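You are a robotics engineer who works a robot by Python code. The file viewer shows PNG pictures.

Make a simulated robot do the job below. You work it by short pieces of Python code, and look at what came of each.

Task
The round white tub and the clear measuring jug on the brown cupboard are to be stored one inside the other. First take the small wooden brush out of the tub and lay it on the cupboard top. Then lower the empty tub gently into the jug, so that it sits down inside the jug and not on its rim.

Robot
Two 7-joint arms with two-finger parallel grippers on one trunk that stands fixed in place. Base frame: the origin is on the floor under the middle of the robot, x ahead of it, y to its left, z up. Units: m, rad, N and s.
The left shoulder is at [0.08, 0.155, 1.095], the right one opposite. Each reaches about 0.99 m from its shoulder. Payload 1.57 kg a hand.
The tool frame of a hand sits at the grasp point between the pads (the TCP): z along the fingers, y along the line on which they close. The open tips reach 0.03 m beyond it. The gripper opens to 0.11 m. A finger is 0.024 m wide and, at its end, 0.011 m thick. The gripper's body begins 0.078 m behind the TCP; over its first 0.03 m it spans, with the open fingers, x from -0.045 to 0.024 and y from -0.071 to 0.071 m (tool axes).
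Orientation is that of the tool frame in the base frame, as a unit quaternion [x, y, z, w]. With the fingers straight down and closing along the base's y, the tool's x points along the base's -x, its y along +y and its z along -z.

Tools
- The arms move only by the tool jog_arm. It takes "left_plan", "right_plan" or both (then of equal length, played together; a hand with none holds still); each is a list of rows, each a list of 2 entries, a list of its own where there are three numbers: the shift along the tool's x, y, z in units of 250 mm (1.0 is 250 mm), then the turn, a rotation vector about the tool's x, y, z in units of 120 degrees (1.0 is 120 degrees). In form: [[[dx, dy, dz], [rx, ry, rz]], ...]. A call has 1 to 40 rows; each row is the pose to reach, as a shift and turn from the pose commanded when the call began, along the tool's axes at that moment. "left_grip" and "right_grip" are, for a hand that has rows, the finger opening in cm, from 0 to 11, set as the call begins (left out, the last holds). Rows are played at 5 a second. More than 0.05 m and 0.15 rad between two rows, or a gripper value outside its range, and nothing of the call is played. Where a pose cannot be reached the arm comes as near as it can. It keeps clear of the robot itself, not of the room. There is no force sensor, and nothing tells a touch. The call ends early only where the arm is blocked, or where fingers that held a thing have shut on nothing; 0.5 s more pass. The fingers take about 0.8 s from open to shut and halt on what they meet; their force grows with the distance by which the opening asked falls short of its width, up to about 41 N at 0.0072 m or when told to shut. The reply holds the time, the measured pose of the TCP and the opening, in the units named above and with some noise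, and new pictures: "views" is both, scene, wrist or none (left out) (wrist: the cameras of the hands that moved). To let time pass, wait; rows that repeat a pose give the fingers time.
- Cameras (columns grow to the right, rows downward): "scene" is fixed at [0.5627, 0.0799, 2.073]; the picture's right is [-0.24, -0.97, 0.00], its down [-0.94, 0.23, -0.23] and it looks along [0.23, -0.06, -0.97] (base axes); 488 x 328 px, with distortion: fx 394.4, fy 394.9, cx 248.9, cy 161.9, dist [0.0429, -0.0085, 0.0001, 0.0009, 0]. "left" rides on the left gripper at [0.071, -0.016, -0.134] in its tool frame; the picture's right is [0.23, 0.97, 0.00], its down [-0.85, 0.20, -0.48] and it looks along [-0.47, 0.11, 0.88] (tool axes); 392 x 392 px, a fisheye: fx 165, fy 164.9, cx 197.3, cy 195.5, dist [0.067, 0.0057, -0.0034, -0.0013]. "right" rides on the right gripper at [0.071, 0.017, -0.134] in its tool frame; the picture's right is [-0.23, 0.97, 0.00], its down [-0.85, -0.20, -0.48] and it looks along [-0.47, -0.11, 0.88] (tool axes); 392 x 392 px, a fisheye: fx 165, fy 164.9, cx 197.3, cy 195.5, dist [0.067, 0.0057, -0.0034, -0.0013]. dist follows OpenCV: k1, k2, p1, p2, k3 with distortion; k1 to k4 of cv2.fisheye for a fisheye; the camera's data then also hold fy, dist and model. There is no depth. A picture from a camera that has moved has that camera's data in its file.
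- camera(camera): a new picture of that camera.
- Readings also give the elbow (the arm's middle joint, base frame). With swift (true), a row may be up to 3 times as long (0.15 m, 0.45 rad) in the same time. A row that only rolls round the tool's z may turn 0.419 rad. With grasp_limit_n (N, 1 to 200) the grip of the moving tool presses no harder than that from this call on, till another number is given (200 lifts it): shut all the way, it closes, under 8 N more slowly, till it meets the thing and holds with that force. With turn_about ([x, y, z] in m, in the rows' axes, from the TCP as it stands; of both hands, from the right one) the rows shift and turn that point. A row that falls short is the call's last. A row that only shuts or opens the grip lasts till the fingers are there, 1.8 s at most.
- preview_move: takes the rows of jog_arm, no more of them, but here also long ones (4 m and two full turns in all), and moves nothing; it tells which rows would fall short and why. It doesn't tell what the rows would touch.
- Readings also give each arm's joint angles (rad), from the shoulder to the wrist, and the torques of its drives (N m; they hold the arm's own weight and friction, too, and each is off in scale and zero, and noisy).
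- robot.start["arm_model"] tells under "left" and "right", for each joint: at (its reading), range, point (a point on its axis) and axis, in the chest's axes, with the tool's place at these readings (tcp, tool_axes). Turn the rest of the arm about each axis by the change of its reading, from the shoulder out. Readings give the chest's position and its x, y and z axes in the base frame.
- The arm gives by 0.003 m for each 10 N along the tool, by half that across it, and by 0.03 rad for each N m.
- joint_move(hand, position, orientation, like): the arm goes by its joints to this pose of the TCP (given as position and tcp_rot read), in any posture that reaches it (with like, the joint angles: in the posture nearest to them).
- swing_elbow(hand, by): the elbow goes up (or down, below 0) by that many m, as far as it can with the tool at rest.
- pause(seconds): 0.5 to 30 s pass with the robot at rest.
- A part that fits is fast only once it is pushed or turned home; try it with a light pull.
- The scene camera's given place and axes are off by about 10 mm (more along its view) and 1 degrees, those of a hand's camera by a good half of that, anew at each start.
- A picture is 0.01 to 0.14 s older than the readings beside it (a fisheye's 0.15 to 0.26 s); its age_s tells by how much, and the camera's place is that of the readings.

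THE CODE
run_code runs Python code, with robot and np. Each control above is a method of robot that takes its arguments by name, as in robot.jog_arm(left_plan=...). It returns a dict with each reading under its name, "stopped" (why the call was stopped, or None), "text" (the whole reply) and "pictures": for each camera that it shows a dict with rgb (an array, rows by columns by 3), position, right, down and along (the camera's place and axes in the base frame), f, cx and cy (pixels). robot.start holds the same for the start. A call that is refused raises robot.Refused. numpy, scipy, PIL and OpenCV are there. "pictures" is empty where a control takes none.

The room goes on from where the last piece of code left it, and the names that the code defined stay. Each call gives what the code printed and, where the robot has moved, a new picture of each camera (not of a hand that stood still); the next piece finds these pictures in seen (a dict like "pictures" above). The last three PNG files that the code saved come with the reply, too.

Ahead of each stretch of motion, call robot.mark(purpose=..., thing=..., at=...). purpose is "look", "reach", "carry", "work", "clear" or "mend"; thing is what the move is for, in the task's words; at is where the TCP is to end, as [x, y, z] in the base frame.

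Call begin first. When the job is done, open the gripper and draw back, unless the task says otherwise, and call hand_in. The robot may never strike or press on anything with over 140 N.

Request:
begin()

```text
The code runs in /workdir/runs/start0.
clock: 0.0
left_position: [0.4445, 0.2555, 1.2621]
left_tcp_rot: [0.0, 1.0, 0.0, -0.001]
left_grip_width: 0.1101
left_joint angles: [0.007, -0.063, -0.08, 1.663, -0.164, 1.525, -0.08]
left_joint torques: [-1.2, -9.21, 1.96, -8.98, 0.03, 0.03, 0.03]
left_elbow: [0.0959, 0.2205, 1.4821]
right_position: [0.5032, -0.0981, 1.259]
right_tcp_rot: [0.0, 1.0, 0.0, -0.001]
right_grip_width: 0.1102
right_joint angles: [-0.274, 0.126, 0.007, 1.527, -0.155, 1.534, 0.29]
right_joint torques: [-2.28, -12.25, 0.52, -8.92, 0.03, -0.01, 0.07]
right_elbow: [0.1646, -0.1929, 1.4774]
chest position: [0.082, 0.0004, 1.0938]
chest axes: [[1.0, -0.0002, -0.0024], [0.0002, 1.0, -0.0003], [0.0024, 0.0003, 1.0]]
at 0 s; pictures: scene, right, left
```

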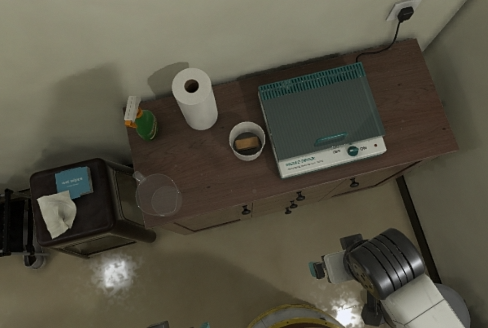

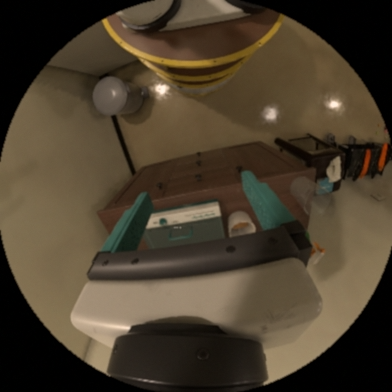

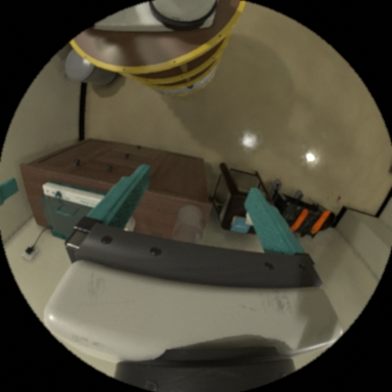

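```python
import cv2, json
from PIL import Image
s=robot.start
for k,v in s.items():
    if k not in('pictures',): print(k, v)
for k,p in s['pictures'].items():
    print(k,{a:b for a,b in p.items() if a!='rgb'})
im=s['pictures']['scene']['rgb']
Image.fromarray(im[50:240,105:305]).resize((1200,1140),Image.BICUBIC).save('a.png')
Image.fromarray(s['pictures']['right']['rgb'][130:290,190:350]).resize((960,960),Image.BICUBIC).save('b.png')
Image.fromarray(s['pictures']['left']['rgb'][130:290,100:260]).resize((960,960),Image.BICUBIC).save('c.png')
```

```text
stopped None
text clock: 0.0
left_position: [0.4445, 0.2555, 1.2621]
left_tcp_rot: [0.0, 1.0, 0.0, -0.001]
left_grip_width: 0.1101
left_joint angles: [0.007, -0.063, -0.08, 1.663, -0.164, 1.525, -0.08]
left_joint torques: [-1.2, -9.21, 1.96, -8.98, 0.03, 0.03, 0.03]
left_elbow: [0.0959, 0.2205, 1.4821]
right_position: [0.5032, -0.0981, 1.259]
right_tcp_rot: [0.0, 1.0, 0.0, -0.001]
right_grip_width: 0.1102
right_joint angles: [-0.274, 0.126, 0.007, 1.527, -0.155, 1.534, 0.29]
right_joint torques: [-2.28, -12.25, 0.52, -8.92, 0.03, -0.01, 0.07]
right_elbow: [0.1646, -0.1929, 1.4774]
chest position: [0.082, 0.0004, 1.0938]
chest axes: [[1.0, -0.0002, -0.0024], [0.0002, 1.0, -0.0003], [0.0024, 0.0003, 1.0]]
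clock 0.0
left_position [0.4445, 0.2555, 1.2621]
left_tcp_rot [0.0, 1.0, 0.0, -0.001]
left_grip_width 0.1101
left_joint angles [0.007, -0.063, -0.08, 1.663, -0.164, 1.525, -0.08]
left_joint torques [-1.2, -9.21, 1.96, -8.98, 0.03, 0.03, 0.03]
left_elbow [0.0959, 0.2205, 1.4821]
right_position [0.5032, -0.0981, 1.259]
right_tcp_rot [0.0, 1.0, 0.0, -0.001]
right_grip_width 0.1102
right_joint angles [-0.274, 0.126, 0.007, 1.527, -0.155, 1.534, 0.29]
right_joint torques [-2.28, -12.25, 0.52, -8.92, 0.03, -0.01, 0.07]
right_elbow [0.1646, -0.1929, 1.4774]
chest position [0.082, 0.0004, 1.0938]
chest axes [[1.0, -0.0002, -0.0024], [0.0002, 1.0, -0.0003], [0.0024, 0.0003, 1.0]]
arm_model {'left': {'at': [0.00681, -0.06213, -0.07994, 1.66365, -0.16441, 1.52524, -0.08046], 'range': [[-2.25147, 2.25147], [-1.46608, 2.05949], [-2.56563, 2.56563], [0.03491, 2.56563], [-2.86234, 2.86234], [-2.00713, 2.00713], [-3.00197, 3.00197]], 'point': [[-0.0023, 0.1308, -0.1477], [-0.0026, 0.1547, 0.0004], [-0.0102, 0.1733, 0.1163], [0.0104, 0.2204, 0.3887], [0.1223, 0.2358, 0.422], [0.3578, 0.2547, 0.4121], [0.3581, 0.2548, 0.3421]], 'axis': [[-0.0024, 0.159, 0.9873], [-0.0064, 0.9873, -0.159], [0.0645, -0.1583, -0.9853], [-0.086, 0.9828, -0.1635], [-0.9959, -0.0802, 0.0418], [-0.0802, 0.9968, -0.0001], [-0.0037, -0.0002, 1.0]], 'slides': [False, False, False, False, False, False, False], 'tcp': [0.3587, 0.2548, 0.1691], 'tool_axes': [[-1.0, 0.0001, -0.0037], [0.0001, 1.0, 0.0002], [0.0037, 0.0002, -1.0]]}, 'right': {'at': [-0.27332, 0.12497, 0.00681, 1.52664, -0.15516, 1.53362, 0.28938], 'range': [[-2.25147, 2.25147], [-1.46608, 2.05949], [-2.56563, 2.56563], [0.03491, 2.56563], [-2.86234, 2.86234], [-2.00713, 2.00713], [-3.00197, 3.00197]], 'point': [[-0.0023, -0.1314, -0.1478], [-0.0026, -0.1553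, 0.0003], [0.0112, -0.17, 0.1162], [0.0802, -0.1932, 0.3837], [0.1898, -0.1668, 0.418], [0.4163, -0.0994, 0.4101], [0.4166, -0.0994, 0.3401]], 'axis': [[0.0024, 0.1596, -0.9872], [-0.2703, 0.9505, 0.153], [0.1176, -0.1251, 0.9851], [-0.2767, 0.9486, 0.1535], [0.958, 0.2849, -0.0334], [-0.285, 0.9585, -0.0009], [0.0039, 0.0002, -1.0]], 'slides': [False, False, False, False, False, False, False], 'tcp': [0.4173, -0.0994, 0.1671], 'tool_axes': [[-1.0, 0.0003, -0.0039], [0.0003, 1.0, 0.0002], [0.0039, 0.0002, -1.0]]}}
scene {'position': array([0.5627, 0.0799, 2.073 ]), 'right': array([-0.2414, -0.9704,  0.    ]), 'down': array([-0.9436,  0.2347, -0.2334]), 'along': array([ 0.2265, -0.0563, -0.9724]), 'f': 394.4, 'cx': 248.9, 'cy': 161.9, 'fy': 394.9, 'dist': array([ 0.0429, -0.0085,  0.0001,  0.0009,  0.    ]), 'model': 'radial', 'age_s': 0.083}
right {'position': array([ 0.4314, -0.0819,  1.3931]), 'right': array([ 2.267e-01,  9.739e-01, -9.000e-04]), 'down': array([ 0.8555, -0.1987,  0.4783]), 'along': array([ 0.4656, -0.1092, -0.8782]), 'f': 165.0, 'cx': 197.3, 'cy': 195.5, 'fy': 164.9, 'dist': array([ 0.067 ,  0.0057, -0.0034, -0.0013]), 'model': 'fisheye', 'age_s': 0.255}
left {'position': array([0.3734, 0.238 , 1.3957]), 'right': array([-2.273e-01,  9.738e-01, -5.000e-04]), 'down': array([0.8564, 0.2002, 0.4759]), 'along': array([ 0.4636,  0.1078, -0.8795]), 'f': 165.0, 'cx': 197.3, 'cy': 195.5, 'fy': 164.9, 'dist': array([ 0.067 ,  0.0057, -0.0034, -0.0013]), 'model': 'fisheye', 'age_s': 0.222}
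at 0 s; pictures: a.png, b.png, c.png
```

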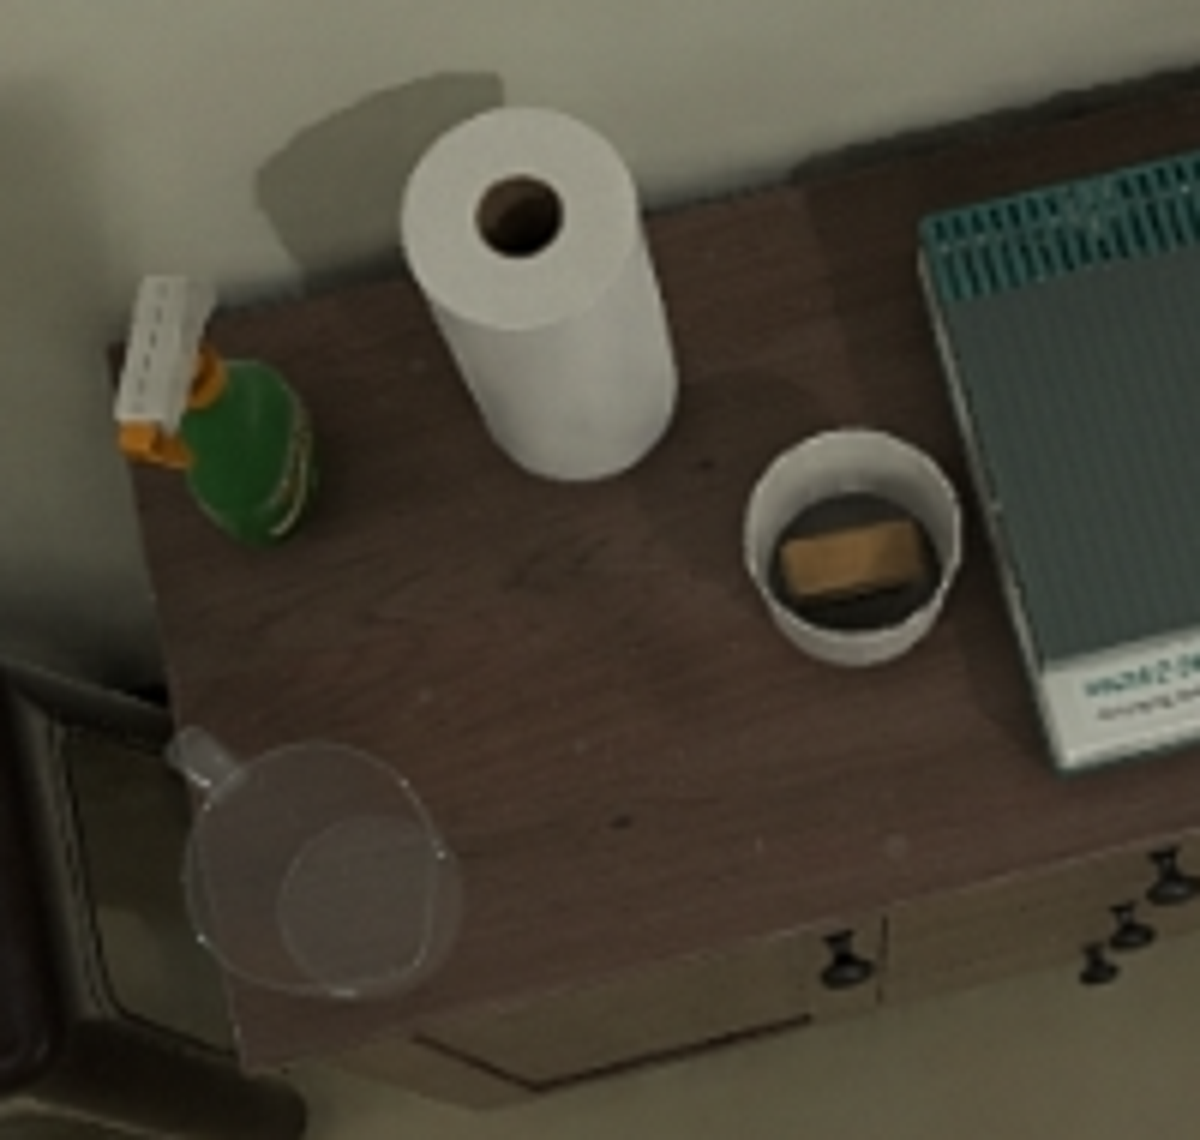

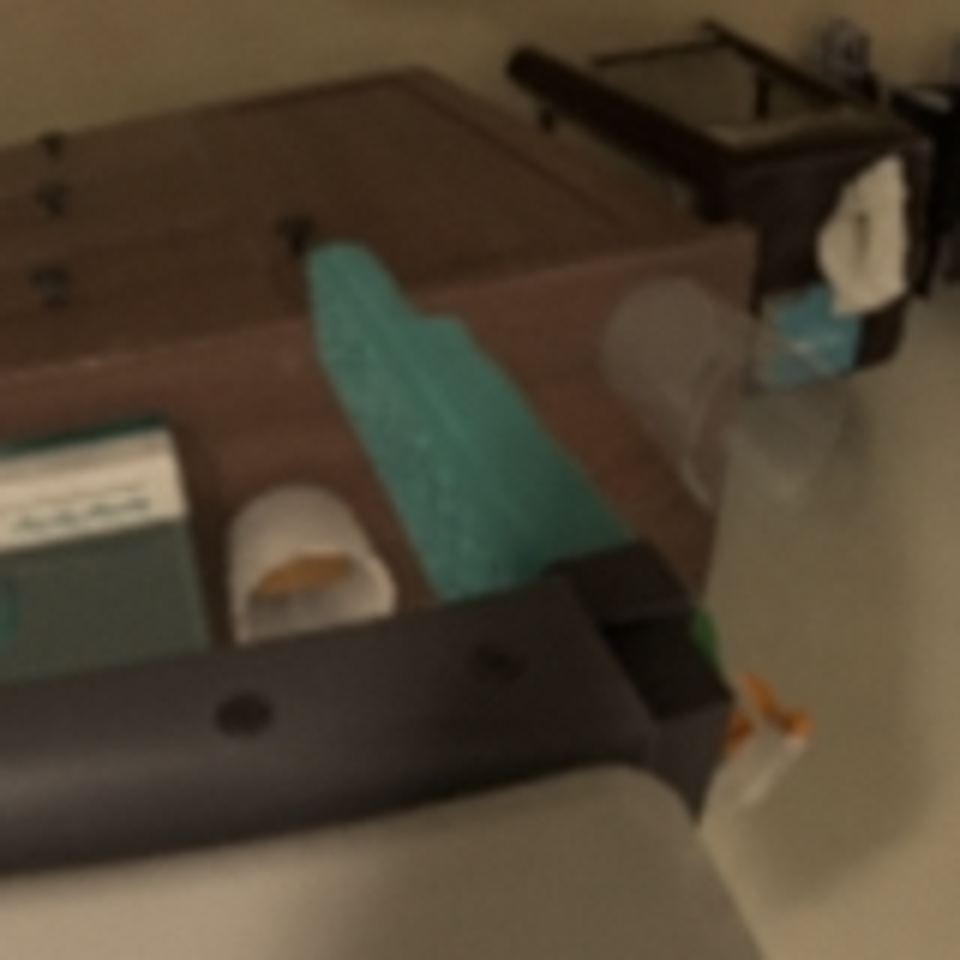

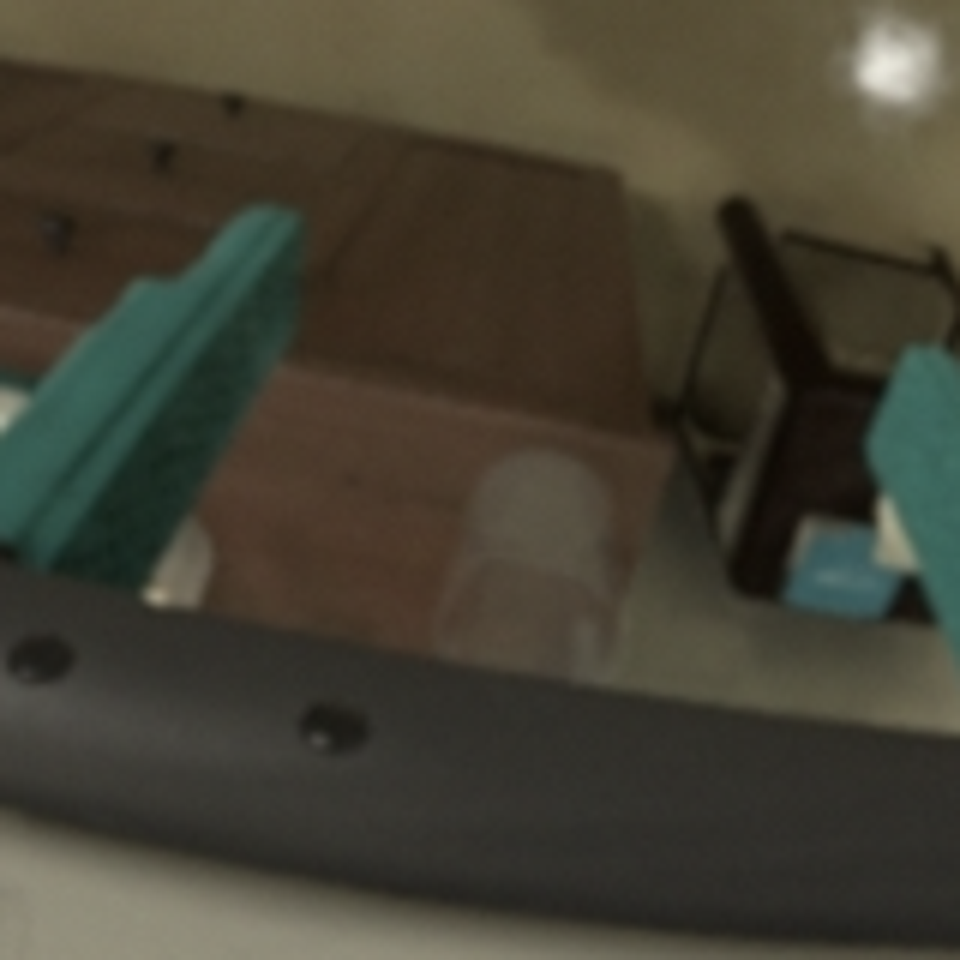

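```python
from scipy.spatial.transform import Rotation as Rot
from scipy.optimize import least_squares
def KD(p):
    return np.array([[p['f'],0,p['cx']],[0,p['fy'],p['cy']],[0,0,1.]]), np.array(p['dist'],float)
def Rc(p):
    R=np.array([p['right'],p['down'],p['along']]).T
    u,_,vt=np.linalg.svd(R); return u@vt
def ray(p,uv):
    K,D=KD(p); uv=np.array(uv,float).reshape(-1,1,2)
    n=(cv2.fisheye.undistortPoints(uv,K,D) if p['model']=='fisheye' else cv2.undistortPoints(uv,K,D)).reshape(-1,2)
    d=np.c_[n,np.ones(len(n))]@Rc(p).T
    return (d/np.linalg.norm(d,axis=1,keepdims=True)).squeeze()
def proj(p,X):
    K,D=KD(p); X=np.array(X,float).reshape(-1,3)
    c=(X-p['position'])@Rc(p)
    if p['model']=='fisheye':
        r=np.hypot(c[:,0],c[:,1]); th=np.arctan2(r,c[:,2])
        td=th*(1+D[0]*th**2+D[1]*th**4+D[2]*th**6+D[3]*th**8)
        return np.c_[K[0,0]*td*c[:,0]/r+K[0,2],K[1,1]*td*c[:,1]/r+K[1,2]].squeeze()
    return cv2.projectPoints(c.reshape(-1,1,3),np.zeros(3),np.zeros(3),K,D)[0].reshape(-1,2).squeeze()
def onz(p,uv,z):
    d=np.atleast_2d(ray(p,uv)); t=(z-p['position'][2])/d[:,2]
    return (p['position']+d*t[:,None]).squeeze()
def tri(obs):
    A=np.zeros((3,3));b=np.zeros(3)
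    for p,uv in obs:
        d=ray(p,uv);M=np.eye(3)-np.outer(d,d);A+=M;b+=M@p['position']
    X=np.linalg.solve(A,b)
    return X,[np.round(proj(p,X)-uv,1) for p,uv in obs]
def avg(cam,n=8):
    ps=[robot.camera(camera=cam)['pictures'][cam] for i in range(n)]
    p=dict(ps[-1]); p['rgb']=np.mean([q['rgb'].astype(float) for q in ps],0)
    for k in('position','right','down','along'): p[k]=np.mean([q[k] for q in ps],0)
    return p
def crop(p,x0,y0,x1,y1,s,fn=None,gain=1.0,gamma=1.0,curves=(),grid=True):
    from PIL import ImageDraw
    a=np.clip(((p['rgb'][y0:y1,x0:x1]/255.)**gamma)*gain,0,1).astype(np.float32)
    a=np.clip(cv2.resize(a,None,fx=s,fy=s,interpolation=cv2.INTER_CUBIC),0,1)
    im=Image.fromarray((a*255).astype(np.uint8)); d=ImageDraw.Draw(im)
    if grid:
        st=10 if s>=4 else 20
        for x in range((x0//st+1)*st,x1,st):
            X=(x-x0+.5)*s; d.line([(X,0),(X,8)],fill='yellow'); d.text((X-8,9),str(x),fill='yellow')
        for y in range((y0//st+1)*st,y1,st):
            Y=(y-y0+.5)*s; d.line([(0,Y),(8,Y)],fill='yellow'); d.text((9,Y-5),str(y),fill='yellow')
    for C,col in curves:
        for u,v in np.atleast_2d(proj(p,C)):
            X=(u-x0+.5)*s;Y=(v-y0+.5)*s; d.ellipse([X-1.2,Y-1.2,X+1.2,Y+1.2],fill=col)
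    if fn: im.save(fn)
    return im
S0=avg('scene',12);R0=avg('right',8);L0=avg('left',8)
crop(S0,120,160,200,240,12,'a.png',gain=2.0)
crop(S0,215,110,285,180,14,'b.png',gain=1.4)
f=lambda x,y,x0,y0,s:(x/s+x0-.5,y/s+y0-.5)
print(tri([(S0,f(245,1075,105,50,6)),(R0,f(752,230,190,130,6)),(L0,f(672,445,100,130,6))]))
print(tri([(S0,f(848,968,105,50,6)),(R0,f(295,230,190,130,6))]))
print(tri([(S0,f(1172,882,105,50,6)),(R0,f(50,280,190,130,6)),(L0,f(57,228,100,130,6))]))
print(robot.camera(camera='scene')['text'])
```

```text
(array([0.73111392, 0.38379241, 0.77833993]), [array([-0.2, -0.3]), array([-0.3, -1.5]), array([-0.4,  1.3])])
(array([0.7203163 , 0.05221318, 0.65679448]), [array([-0.,  0.]), array([-0.,  0.])])
(array([ 0.72355277, -0.15193122,  0.6362556 ]), [array([-0.1,  0.7]), array([-0.8, -0.6]), array([0.2, 1.2])])
taken
at 0 s; pictures: a.png, b.png
```

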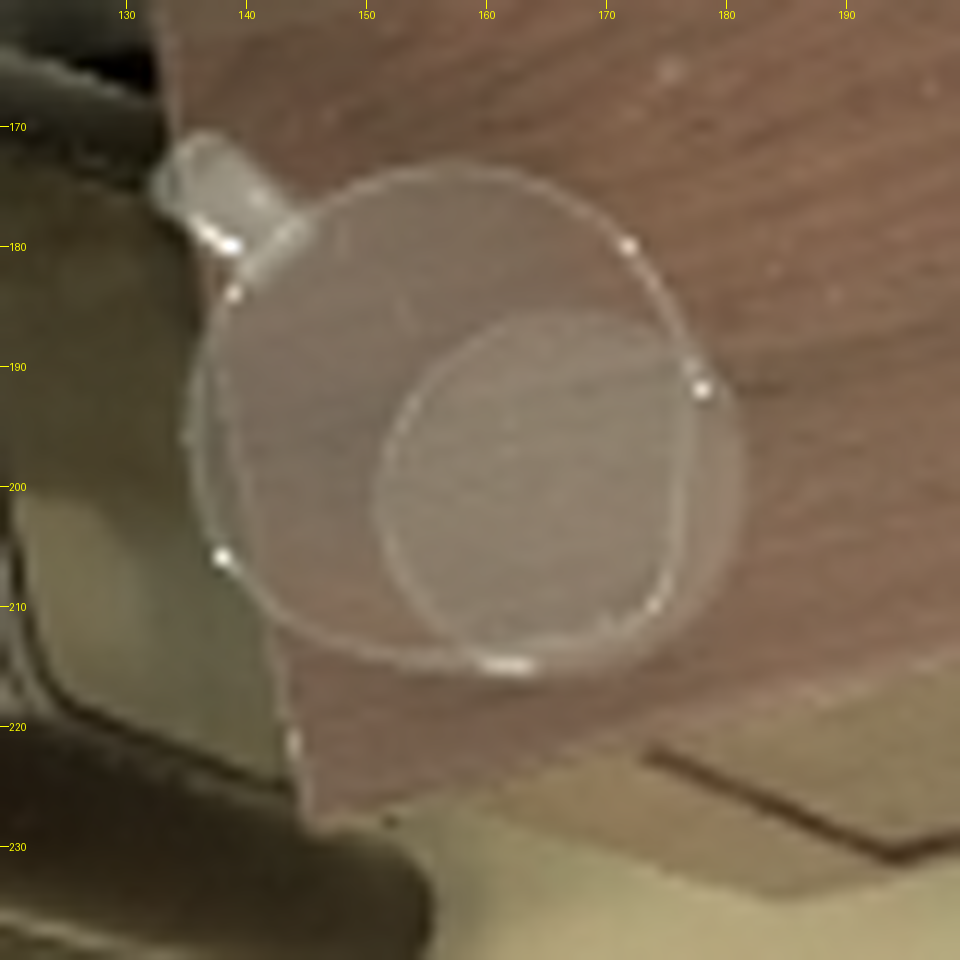

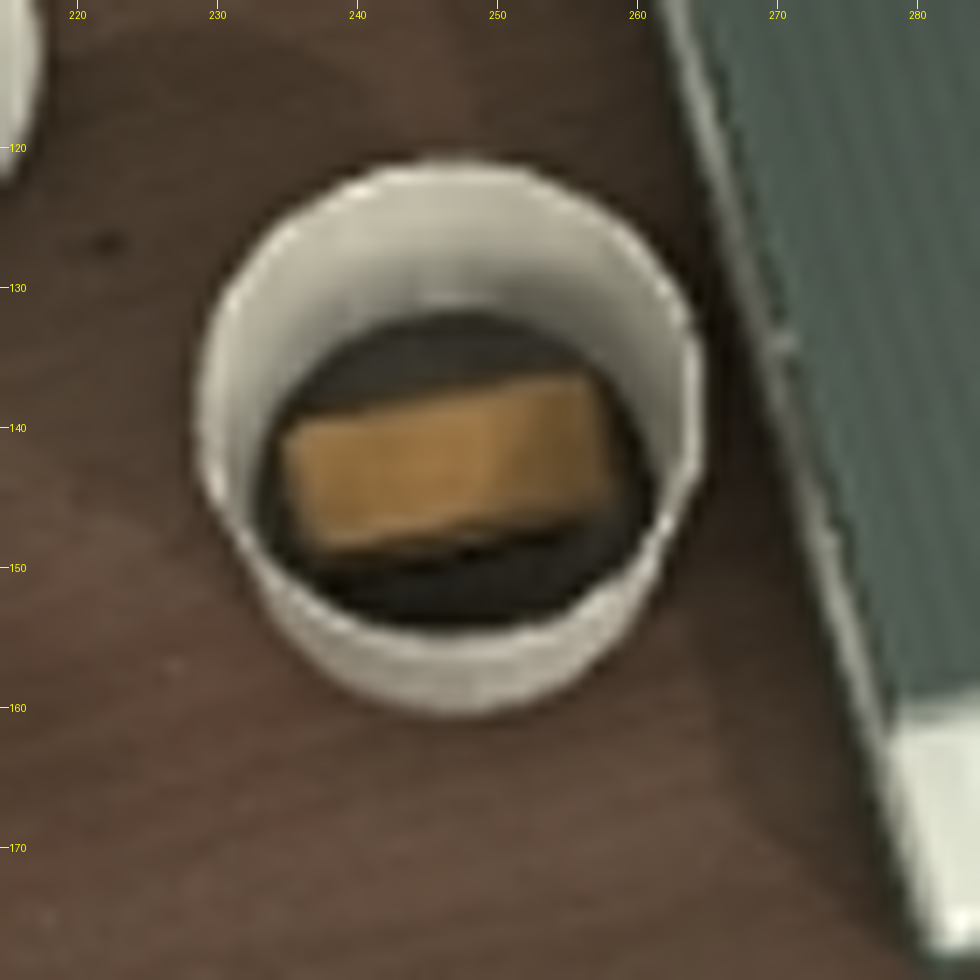

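```python
crop(R0,85,130,345,280,5,'a.png',gain=1.5,gamma=.8)
crop(L0,10,130,270,280,5,'b.png',gain=1.5,gamma=.8)
crop(S0,0,0,488,328,3,'c.png',gain=1.3,gamma=.8)
for z in(0.76,0.78,0.8):
    print(z,'tub base near',onz(S0,(247,160.5),z),'far in',onz(S0,(246.8,131.7),z+.003),'jug base',onz(S0,[(166.3,200.7),(150.5,201),(181.7,200)],z))
    print(' corners',onz(S0,[(145.3,228.7),(123,107),(416,39),(458,149)],z))
```

```text
0.76 tub base near [0.87489452 0.00897688 0.76      ] far in [ 0.97432812 -0.0149296   0.763     ] jug base [[0.80601779 0.30363534 0.76      ]
 [0.81780384 0.35479323 0.76      ]
 [0.79585982 0.25338628 0.76      ]]
 corners [[ 0.73227711  0.38787517  0.76      ]
 [ 1.1686723   0.38676089  0.76      ]
 [ 1.16888785 -0.69969784  0.76      ]
 [ 0.74041754 -0.69851234  0.76      ]]
0.78 tub base near [0.87013908 0.0100572  0.78      ] far in [ 0.96804372 -0.01348182  0.783     ] jug base [[0.8023115  0.30022734 0.78      ]
 [0.81391802 0.35060597 0.78      ]
 [0.79230827 0.25074368 0.78      ]]
 corners [[ 0.72969406  0.38318401  0.78      ]
 [ 1.15944196  0.3820867   0.78      ]
 [ 1.15965422 -0.68782278  0.78      ]
 [ 0.7377105  -0.68665533  0.78      ]]
0.8 tub base near [0.86538364 0.01113752 0.8       ] far in [ 0.96175933 -0.01203404  0.803     ] jug base [[0.79860521 0.29681933 0.8       ]
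 [0.81003221 0.34641872 0.8       ]
 [0.78875671 0.24810109 0.8       ]]
 corners [[ 0.72711101  0.37849284  0.8       ]
 [ 1.15021161  0.3774125   0.8       ]
 [ 1.15042059 -0.67594772  0.8       ]
 [ 0.73500345 -0.67479833  0.8       ]]
at 0 s; pictures: a.png, b.png, c.png
```

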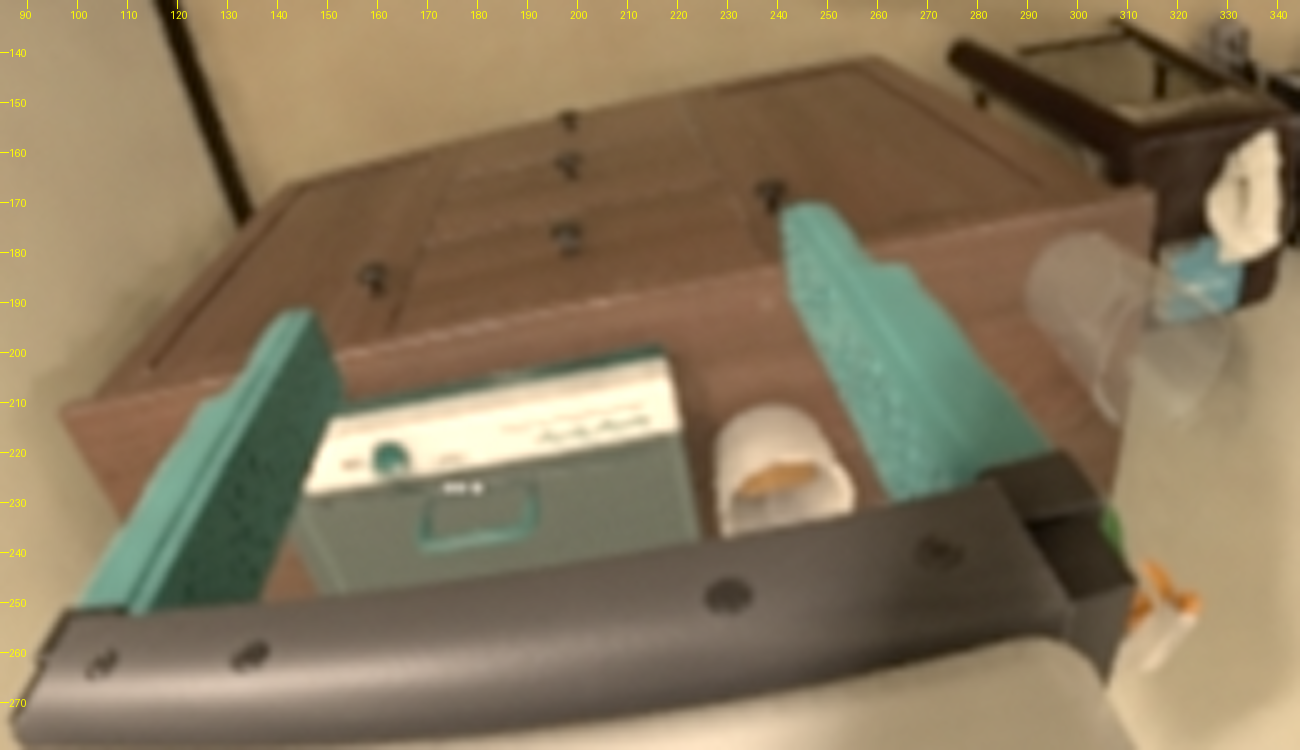

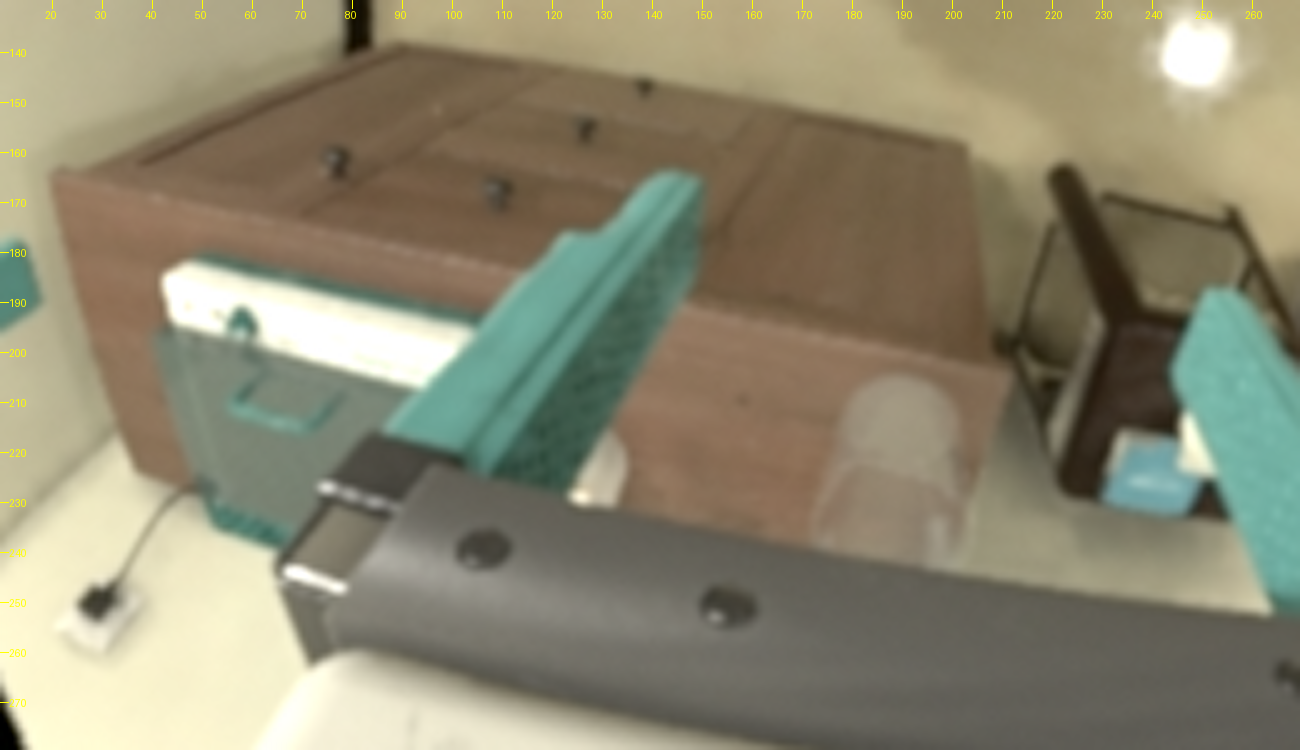

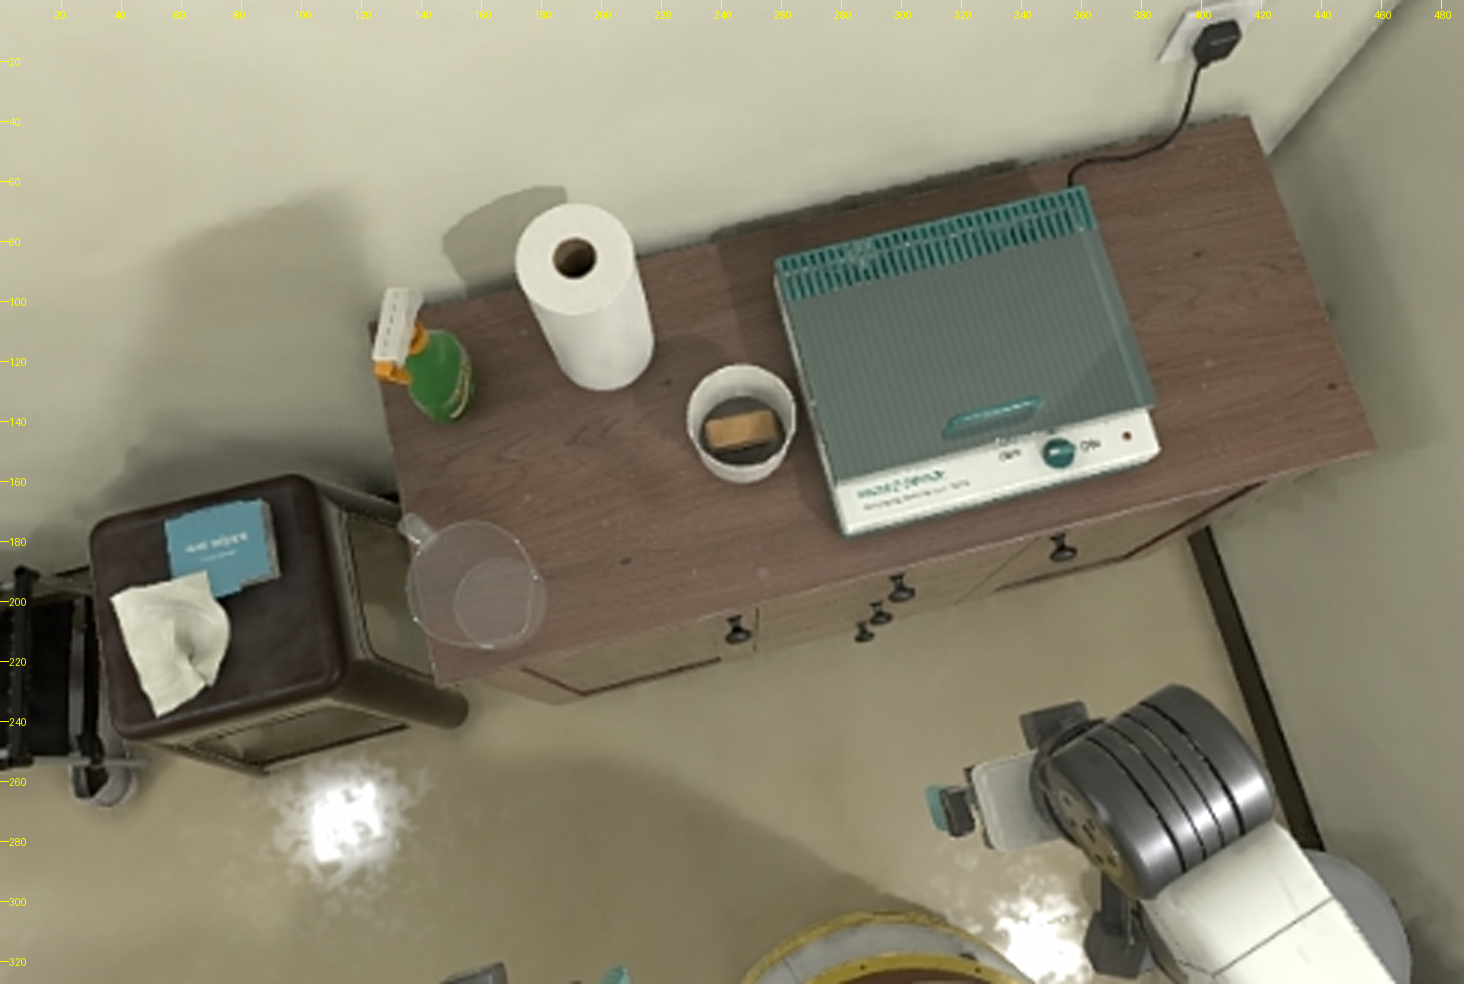

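```python
fs=lambda x,y:f(x,y,0,0,3); fr=lambda x,y:f(x,y,85,130,5); fl=lambda x,y:f(x,y,10,130,5)
views={'S0':(S0,'scene'),'R0':(R0,'right'),'L0':(L0,'left')}
feat={
'cFL':{'S0':(145.3,228.7),'R0':fr(1155,195),'L0':fl(1010,372)},
'cFR':{'S0':fs(1376,448),'R0':fr(60,413),'L0':fl(52,181)},
'cBR':{'S0':fs(1248,116),'L0':fl(137,470)},
'kL':{'S0':fs(738,631),'R0':fr(771,192)},
'kR':{'S0':fs(1063,549),'R0':fr(373,277),'L0':fl(335,158)},
'k1':{'S0':fs(901,590),'R0':fr(567,235),'L0':fl(497,188)},
'k2':{'S0':fs(880,615),'R0':fr(569,163),'L0':fl(584,127)},
'k3':{'S0':fs(864,634),'R0':fr(569,119),'L0':fl(644,86)},
'dial':{'S0':fs(1058,453),'R0':fr(391,459),'L0':fl(242,322)},
'plug':{'S0':fs(1217,41),'L0':fl(99,601)},
'knot':{'S0':fs(625,561),'L0':fl(744,399)},
'pale':{'S0':fs(763,574),'R0':fr(768,302)},
'lamp':{'S0':fs(1127,436),'R0':fr(352,464)},
'floor':{'S0':fs(553,704),'R0':fr(875,57),'L0':fl(967,145)},
}
ontop={'cFL','cFR','cBR','knot','pale','knot2','cBL'}
def corr(p,c):
    q=dict(p);R=Rc(p);q['position']=p['position']+R@c[:3]
    R2=R@Rot.from_rotvec(c[3:]).as_matrix();q['right'],q['down'],q['along']=R2.T;return q
def BA(sig=0.5,verbose=True):
    names=list(feat)
    X0=np.array([tri([(views[v][0],uv) for v,uv in feat[n].items()])[0] for n in names])
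    cams=['scene','right','left']
    pri=np.array([[.007,.007,.014,.012,.012,.012],[.004,.004,.005,.007,.007,.007],[.004,.004,.005,.007,.007,.007]])
    def res(x):
        C=x[:18].reshape(3,6);zt=x[18];X=x[19:].reshape(-1,3);r=[(C/pri).ravel()]
        V={v:corr(p,C[cams.index(c)]) for v,(p,c) in views.items()}
        for n,P in zip(names,X):
            for v,uv in feat[n].items(): r.append((proj(V[v],P)-uv)/sig)
            if n in ontop: r.append([(P[2]-zt)/.001])
        return np.concatenate(r)
    o=least_squares(res,np.r_[np.zeros(18),.78,X0.ravel()],loss='soft_l1')
    cov=np.linalg.inv(o.jac.T@o.jac);sd=np.sqrt(np.diag(cov))
    C=dict(zip(cams,o.x[:18].reshape(3,6)));X=dict(zip(names,o.x[19:].reshape(-1,3)))
    V={v:corr(p,C[c]) for v,(p,c) in views.items()}
    if verbose:
        print('zt',o.x[18],sd[18]);print({k:np.round(v,4) for k,v in C.items()})
        for i,n in enumerate(names): print(n,np.round(X[n],4),np.round(sd[19+3*i:22+3*i],4),{v:np.round(proj(V[v],X[n])-uv,1).tolist() for v,uv in feat[n].items()})
    return C,o.x[18],X,V
CC,zt,XX,V=BA()
```

```text
zt 0.7834029681067666 0.012944141478888012
{'scene': array([-0.0017, -0.0016,  0.0077, -0.0019,  0.0007,  0.0021]), 'right': array([-0.0012, -0.0004, -0.0039,  0.0009, -0.0029, -0.0098]), 'left': array([ 0.0003,  0.0003,  0.0024, -0.0114, -0.0022,  0.001 ])}
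cFL [0.7311 0.3823 0.7836] [0.0084 0.007  0.013 ] {'S0': [-0.3, -0.2], 'R0': [-0.1, -0.3], 'L0': [-0.2, -0.3]}
cFR [ 0.7369 -0.6796  0.7834] [0.0089 0.0152 0.013 ] {'S0': [-0.2, -0.2], 'R0': [-0.0, 0.1], 'L0': [-0.4, -1.2]}
cBR [ 1.1572 -0.6801  0.7833] [0.0158 0.0159 0.013 ] {'S0': [-0.1, 0.0], 'L0': [-0.3, 0.2]}
kL [0.727  0.0532 0.6297] [0.0089 0.0052 0.0189] {'S0': [-0.1, 0.1], 'R0': [-0.1, 0.1]}
kR [ 0.726  -0.3563  0.6402] [0.0089 0.0103 0.0175] {'S0': [0.3, 0.2], 'R0': [0.0, 0.0], 'L0': [0.3, 0.5]}
k1 [ 0.7261 -0.1523  0.6368] [0.0086 0.0069 0.0168] {'S0': [0.3, 0.1], 'R0': [0.1, -0.1], 'L0': [0.2, 0.3]}
k2 [ 0.7261 -0.1516  0.398 ] [0.01   0.008  0.0243] {'S0': [0.0, 0.1], 'R0': [-0.0, 0.1], 'L0': [0.1, 0.0]}
k3 [ 0.7265 -0.1517  0.159 ] [0.0115 0.0092 0.0341] {'S0': [-0.0, -0.1], 'R0': [0.0, -0.2], 'L0': [-0.1, 0.0]}
dial [ 0.8004 -0.3158  0.8602] [0.0088 0.0086 0.0117] {'S0': [0.6, 0.1], 'R0': [0.3, 0.0], 'L0': [0.3, 0.2]}
plug [ 1.1511 -0.5569  0.9869] [0.0152 0.0139 0.0116] {'S0': [-0.1, -0.0], 'L0': [-0.1, -0.1]}
knot [0.8148 0.1578 0.7834] [0.0093 0.0048 0.0129] {'S0': [-0.1, -0.0], 'L0': [-0.1, -0.1]}
pale [0.7637 0.0138 0.7834] [0.0084 0.0049 0.013 ] {'S0': [0.1, -0.0], 'R0': [0.2, -0.0]}
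lamp [ 0.8053 -0.3957  0.8412] [0.0093 0.0105 0.0133] {'S0': [-0.5, -0.0], 'R0': [-7.6, 0.0]}
floor [0.752  0.3737 0.0279] [0.0132 0.0102 0.041 ] {'S0': [0.2, -0.1], 'R0': [0.1, -0.0], 'L0': [0.2, -0.0]}
at 0 s; pictures: none, as the robot has not moved
```

```python
del feat['lamp']
CC,zt,XX,V=BA(verbose=False);print(zt)
def circ(c,r,z,n=90):
    a=np.linspace(0,2*np.pi,n,endpoint=False);return np.c_[c[0]+r*np.cos(a),c[1]+r*np.sin(a),np.full(n,z)]
def fitc(P):
    A=np.c_[2*P[:,:2],np.ones(len(P))];s=np.linalg.lstsq(A,(P[:,:2]**2).sum(1),rcond=None)[0];return s[:2],np.sqrt(s[2]+s[:2]@s[:2])
ft=lambda x,y:f(x,y,215,110,14); fj=lambda x,y:f(x,y,120,160,12)
tubrimS=[ft(*p) for p in[(450,165),(350,187),(270,243),(228,305),(203,400),(215,480),(270,565),(350,620),(450,640),(560,620),(640,560),(680,490),(697,400),(680,310),(620,225),(540,178)]]
tubbaseS=[ft(*p) for p in[(320,670),(380,703),(455,717),(530,700),(590,663)]]
tubinS=[ft(*p) for p in[(258,490),(290,410),(360,338),(450,312),(540,335),(615,400),(655,490)]]
jugrimS=[fj(*p) for p in[(455,167),(370,180),(300,222),(235,293),(203,360),(192,440),(222,557),(280,618),(550,187),(628,246),(675,315)]]
jugbaseS=[fj(*p) for p in[(560,311),(480,332),(415,395),(374,490),(395,580),(450,640),(650,325)]]
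S=V['S0']
for z in np.arange(.83,.90,.01): print(round(z,3),fitc(onz(S,tubrimS,z)))
print('tub base',fitc(onz(S,tubbaseS+tubinS,zt)),fitc(onz(S,tubinS,zt+.004)))
for z in np.arange(.88,.97,.01): print(round(z,3),fitc(onz(S,jugrimS,z)))
print('jug base',fitc(onz(S,jugbaseS,zt)))
for z in (1.0,1.02,1.04,1.06):print('roll',z,onz(S,fs(574,258),z),onz(S,fs(634,255),z))
print(onz(S,[fs(604,389),fs(654,343)],zt))
print('box',tri([(S,fs(836,482)),(V['R0'],fr(682,427))]),tri([(S,fs(846,529)),(V['R0'],fr(665,358))]))
crop(R0,215,195,270,245,16,'a.png',gain=1.5)
crop(R0,280,165,340,225,16,'b.png',gain=2.2)
crop(L0,160,195,220,255,16,'c.png',gain=2.2)
```

```text
0.7826507478075201
0.83 (array([ 0.9309022 , -0.00445874]), np.float64(0.05796923064504578))
0.84 (array([ 0.92795128, -0.00377661]), np.float64(0.05750091794865512))
0.85 (array([ 0.92500035, -0.00309448]), np.float64(0.057032605252247355))
0.86 (array([ 0.92204943, -0.00241236]), np.float64(0.05656429255584954))
0.87 (array([ 0.91909851, -0.00173023]), np.float64(0.05609597985945006))
0.88 (array([ 0.91614759, -0.00104811]), np.float64(0.05562766716305284))
0.89 (array([ 9.13196672e-01, -3.65979552e-04]), np.float64(0.05515935446665092))
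0.9 (array([9.10245751e-01, 3.16146665e-04]), np.float64(0.05469104177024619))
tub base (array([ 0.91678976, -0.0014025 ]), np.float64(0.049465514603649084)) (array([ 0.91830342, -0.00206923]), np.float64(0.047481151958273835))
0.88 (array([0.81147289, 0.30767405]), np.float64(0.06309516305478069))
0.89 (array([0.8094032 , 0.30575714]), np.float64(0.06256398374334725))
0.9 (array([0.8073335 , 0.30384022]), np.float64(0.06203280443193029))
0.91 (array([0.80526381, 0.30192331]), np.float64(0.06150162512050765))
0.92 (array([0.80319411, 0.3000064 ]), np.float64(0.06097044580908011))
0.93 (array([0.80112442, 0.29808948]), np.float64(0.06043926649764478))
0.94 (array([0.79905472, 0.29617257]), np.float64(0.05990808718621813))
0.95 (array([0.79698502, 0.29425566]), np.float64(0.05937690787479479))
0.96 (array([0.79491533, 0.29233874]), np.float64(0.05884572856336825))
jug base (array([0.80325302, 0.29866782]), np.float64(0.04990698691638272))
roll 1.0 [1.07506323 0.12650255 1.        ] [1.06404145 0.06934654 1.        ]
roll 1.02 [1.06552174 0.12563114 1.02      ] [1.0547064  0.06954564 1.02      ]
roll 1.04 [1.05598025 0.12475974 1.04      ] [1.04537134 0.06974475 1.04      ]
roll 1.06 [1.04643876 0.12388834 1.06      ] [1.03603628 0.06994385 1.06      ]
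[[1.01392694 0.13677695 0.78265075]
 [1.05400696 0.06908248 0.78265075]]
box (array([ 0.83039103, -0.08051282,  0.84448925]), [array([-0.7,  0.4]), array([-0.5,  0.3])]) (array([ 0.78565486, -0.08319699,  0.8054895 ]), [array([-0.5,  0.3]), array([-0.4,  0.2])])
at 0 s; pictures: a.png, b.png, c.png
```

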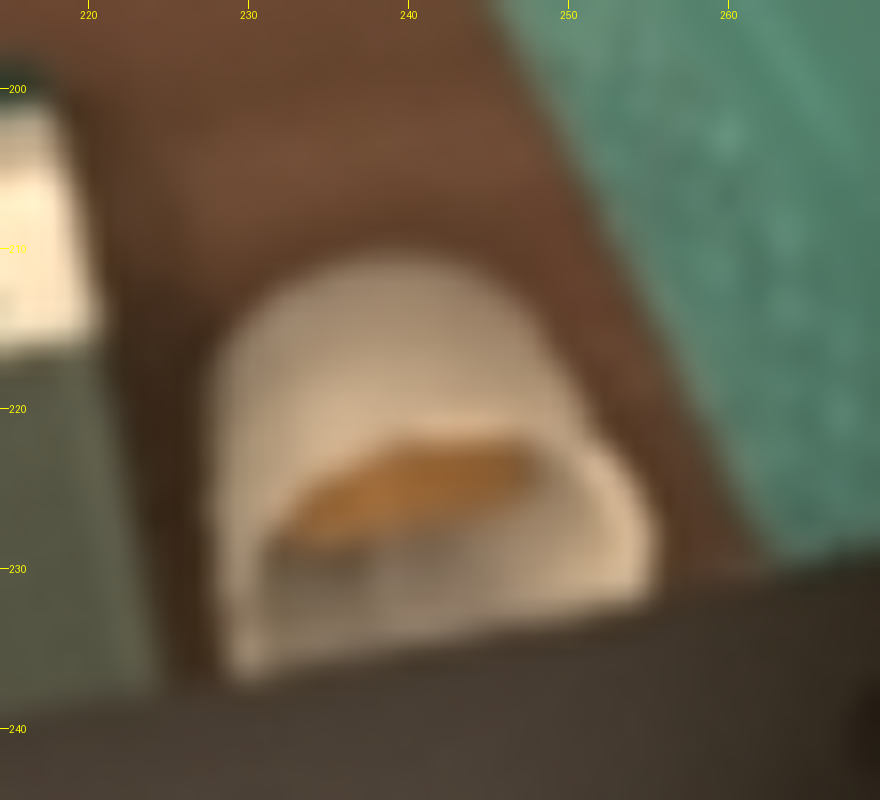

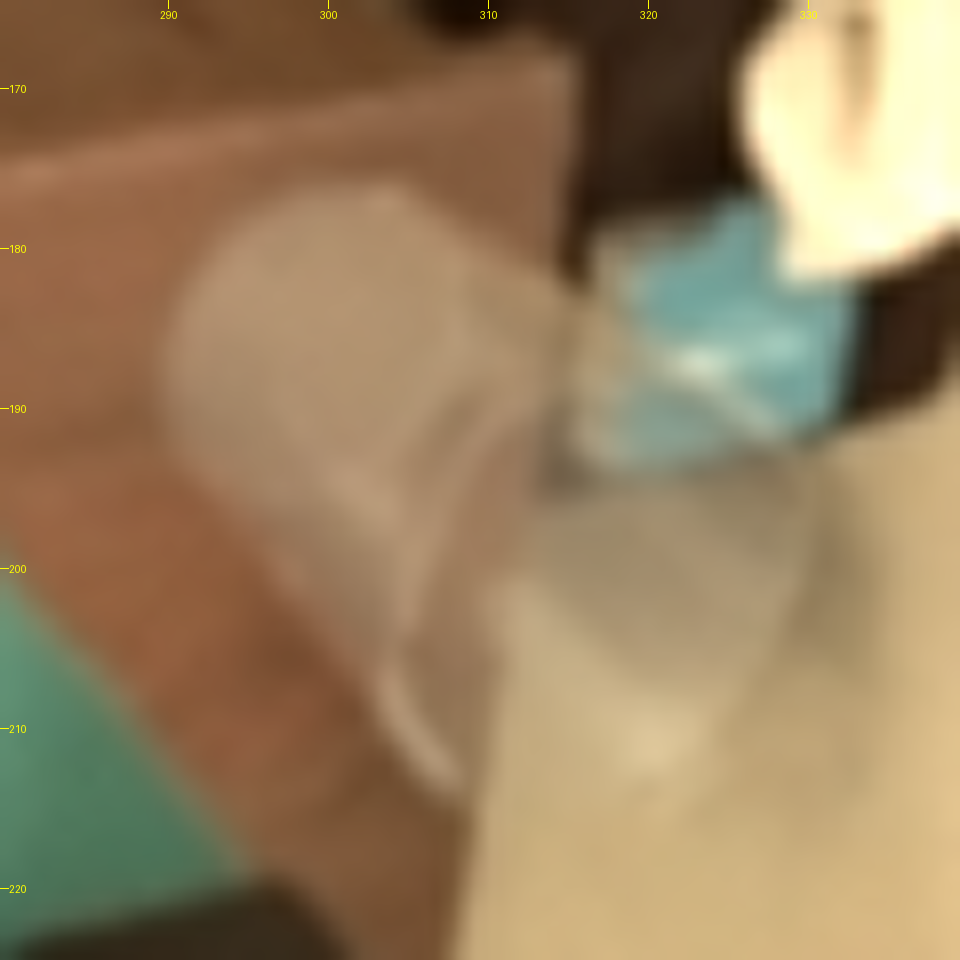

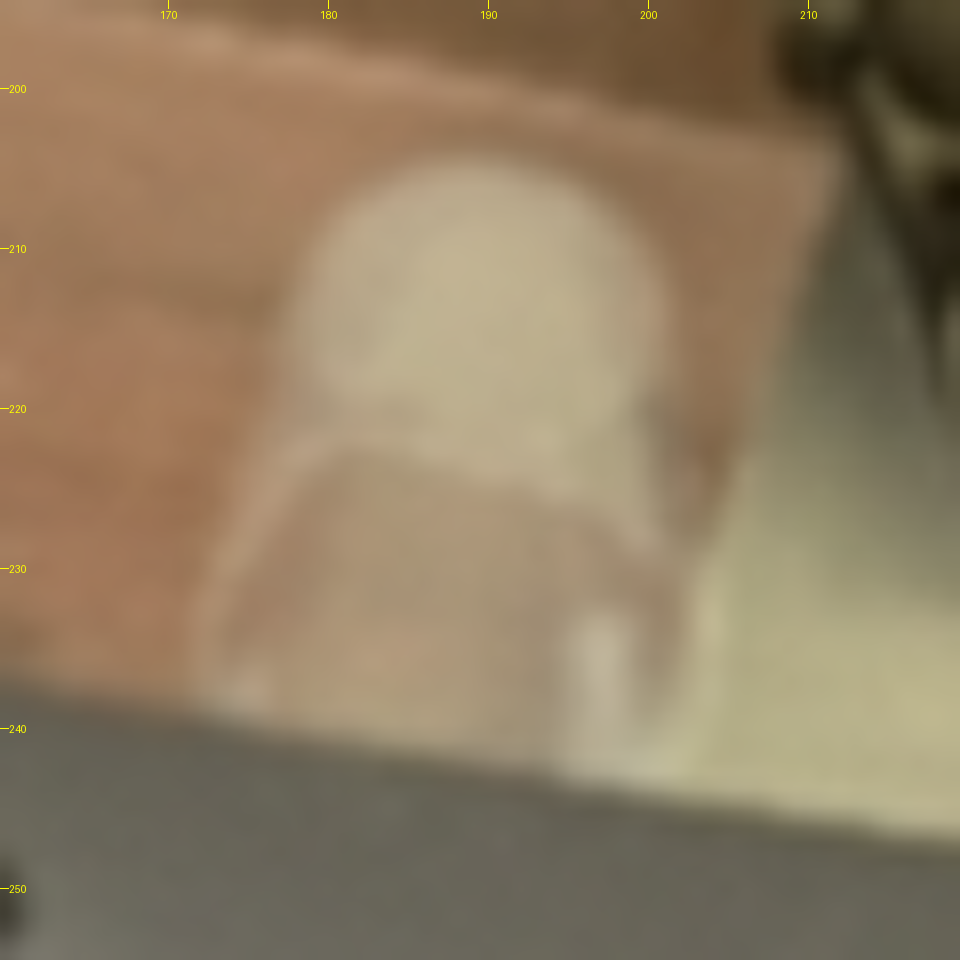

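```python
brS=[ft(*p) for p in[(283,428),(585,370),(614,505),(313,556)]]
for z in(.80,.81,.82,.83,.84):
    P=onz(S,brS,z);print(z,np.round(P[:,:2],4).tolist(),np.round((proj(V['R0'],P)-[215,195]+.5)*16).tolist())
crop(V['R0'],215,195,270,245,16,'a.png',gain=1.5,curves=[(circ((.9176,-.0014),.0558,.875),'red'),(circ((.9176,-.0014),.049,zt),'blue')])
crop(V['L0'],50,150,340,300,5,'b.png',gain=1.5,curves=[(circ((.803,.299),.061,.922),'red'),(circ((.803,.299),.05,zt),'blue')])
crop(S0,290,230,400,328,10,'c.png',gain=1.5)
```

```text
0.8 [[0.943, 0.0343], [0.9394, -0.0393], [0.9052, -0.0377], [0.9105, 0.0348]] [[516.0, 475.0], [269.0, 513.0], [262.0, 422.0], [512.0, 388.0]]
0.81 [[0.94, 0.0347], [0.9365, -0.0384], [0.9025, -0.0368], [0.9077, 0.0352]] [[524.0, 488.0], [277.0, 527.0], [270.0, 435.0], [521.0, 401.0]]
0.82 [[0.937, 0.035], [0.9335, -0.0375], [0.8999, -0.0359], [0.905, 0.0355]] [[533.0, 502.0], [285.0, 541.0], [278.0, 449.0], [530.0, 415.0]]
0.83 [[0.9341, 0.0354], [0.9306, -0.0365], [0.8972, -0.0349], [0.9023, 0.0359]] [[543.0, 516.0], [293.0, 555.0], [286.0, 463.0], [539.0, 429.0]]
0.84 [[0.9311, 0.0357], [0.9276, -0.0356], [0.8945, -0.034], [0.8996, 0.0363]] [[552.0, 530.0], [301.0, 570.0], [295.0, 478.0], [549.0, 443.0]]
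at 0 s; pictures: a.png, b.png, c.png
```

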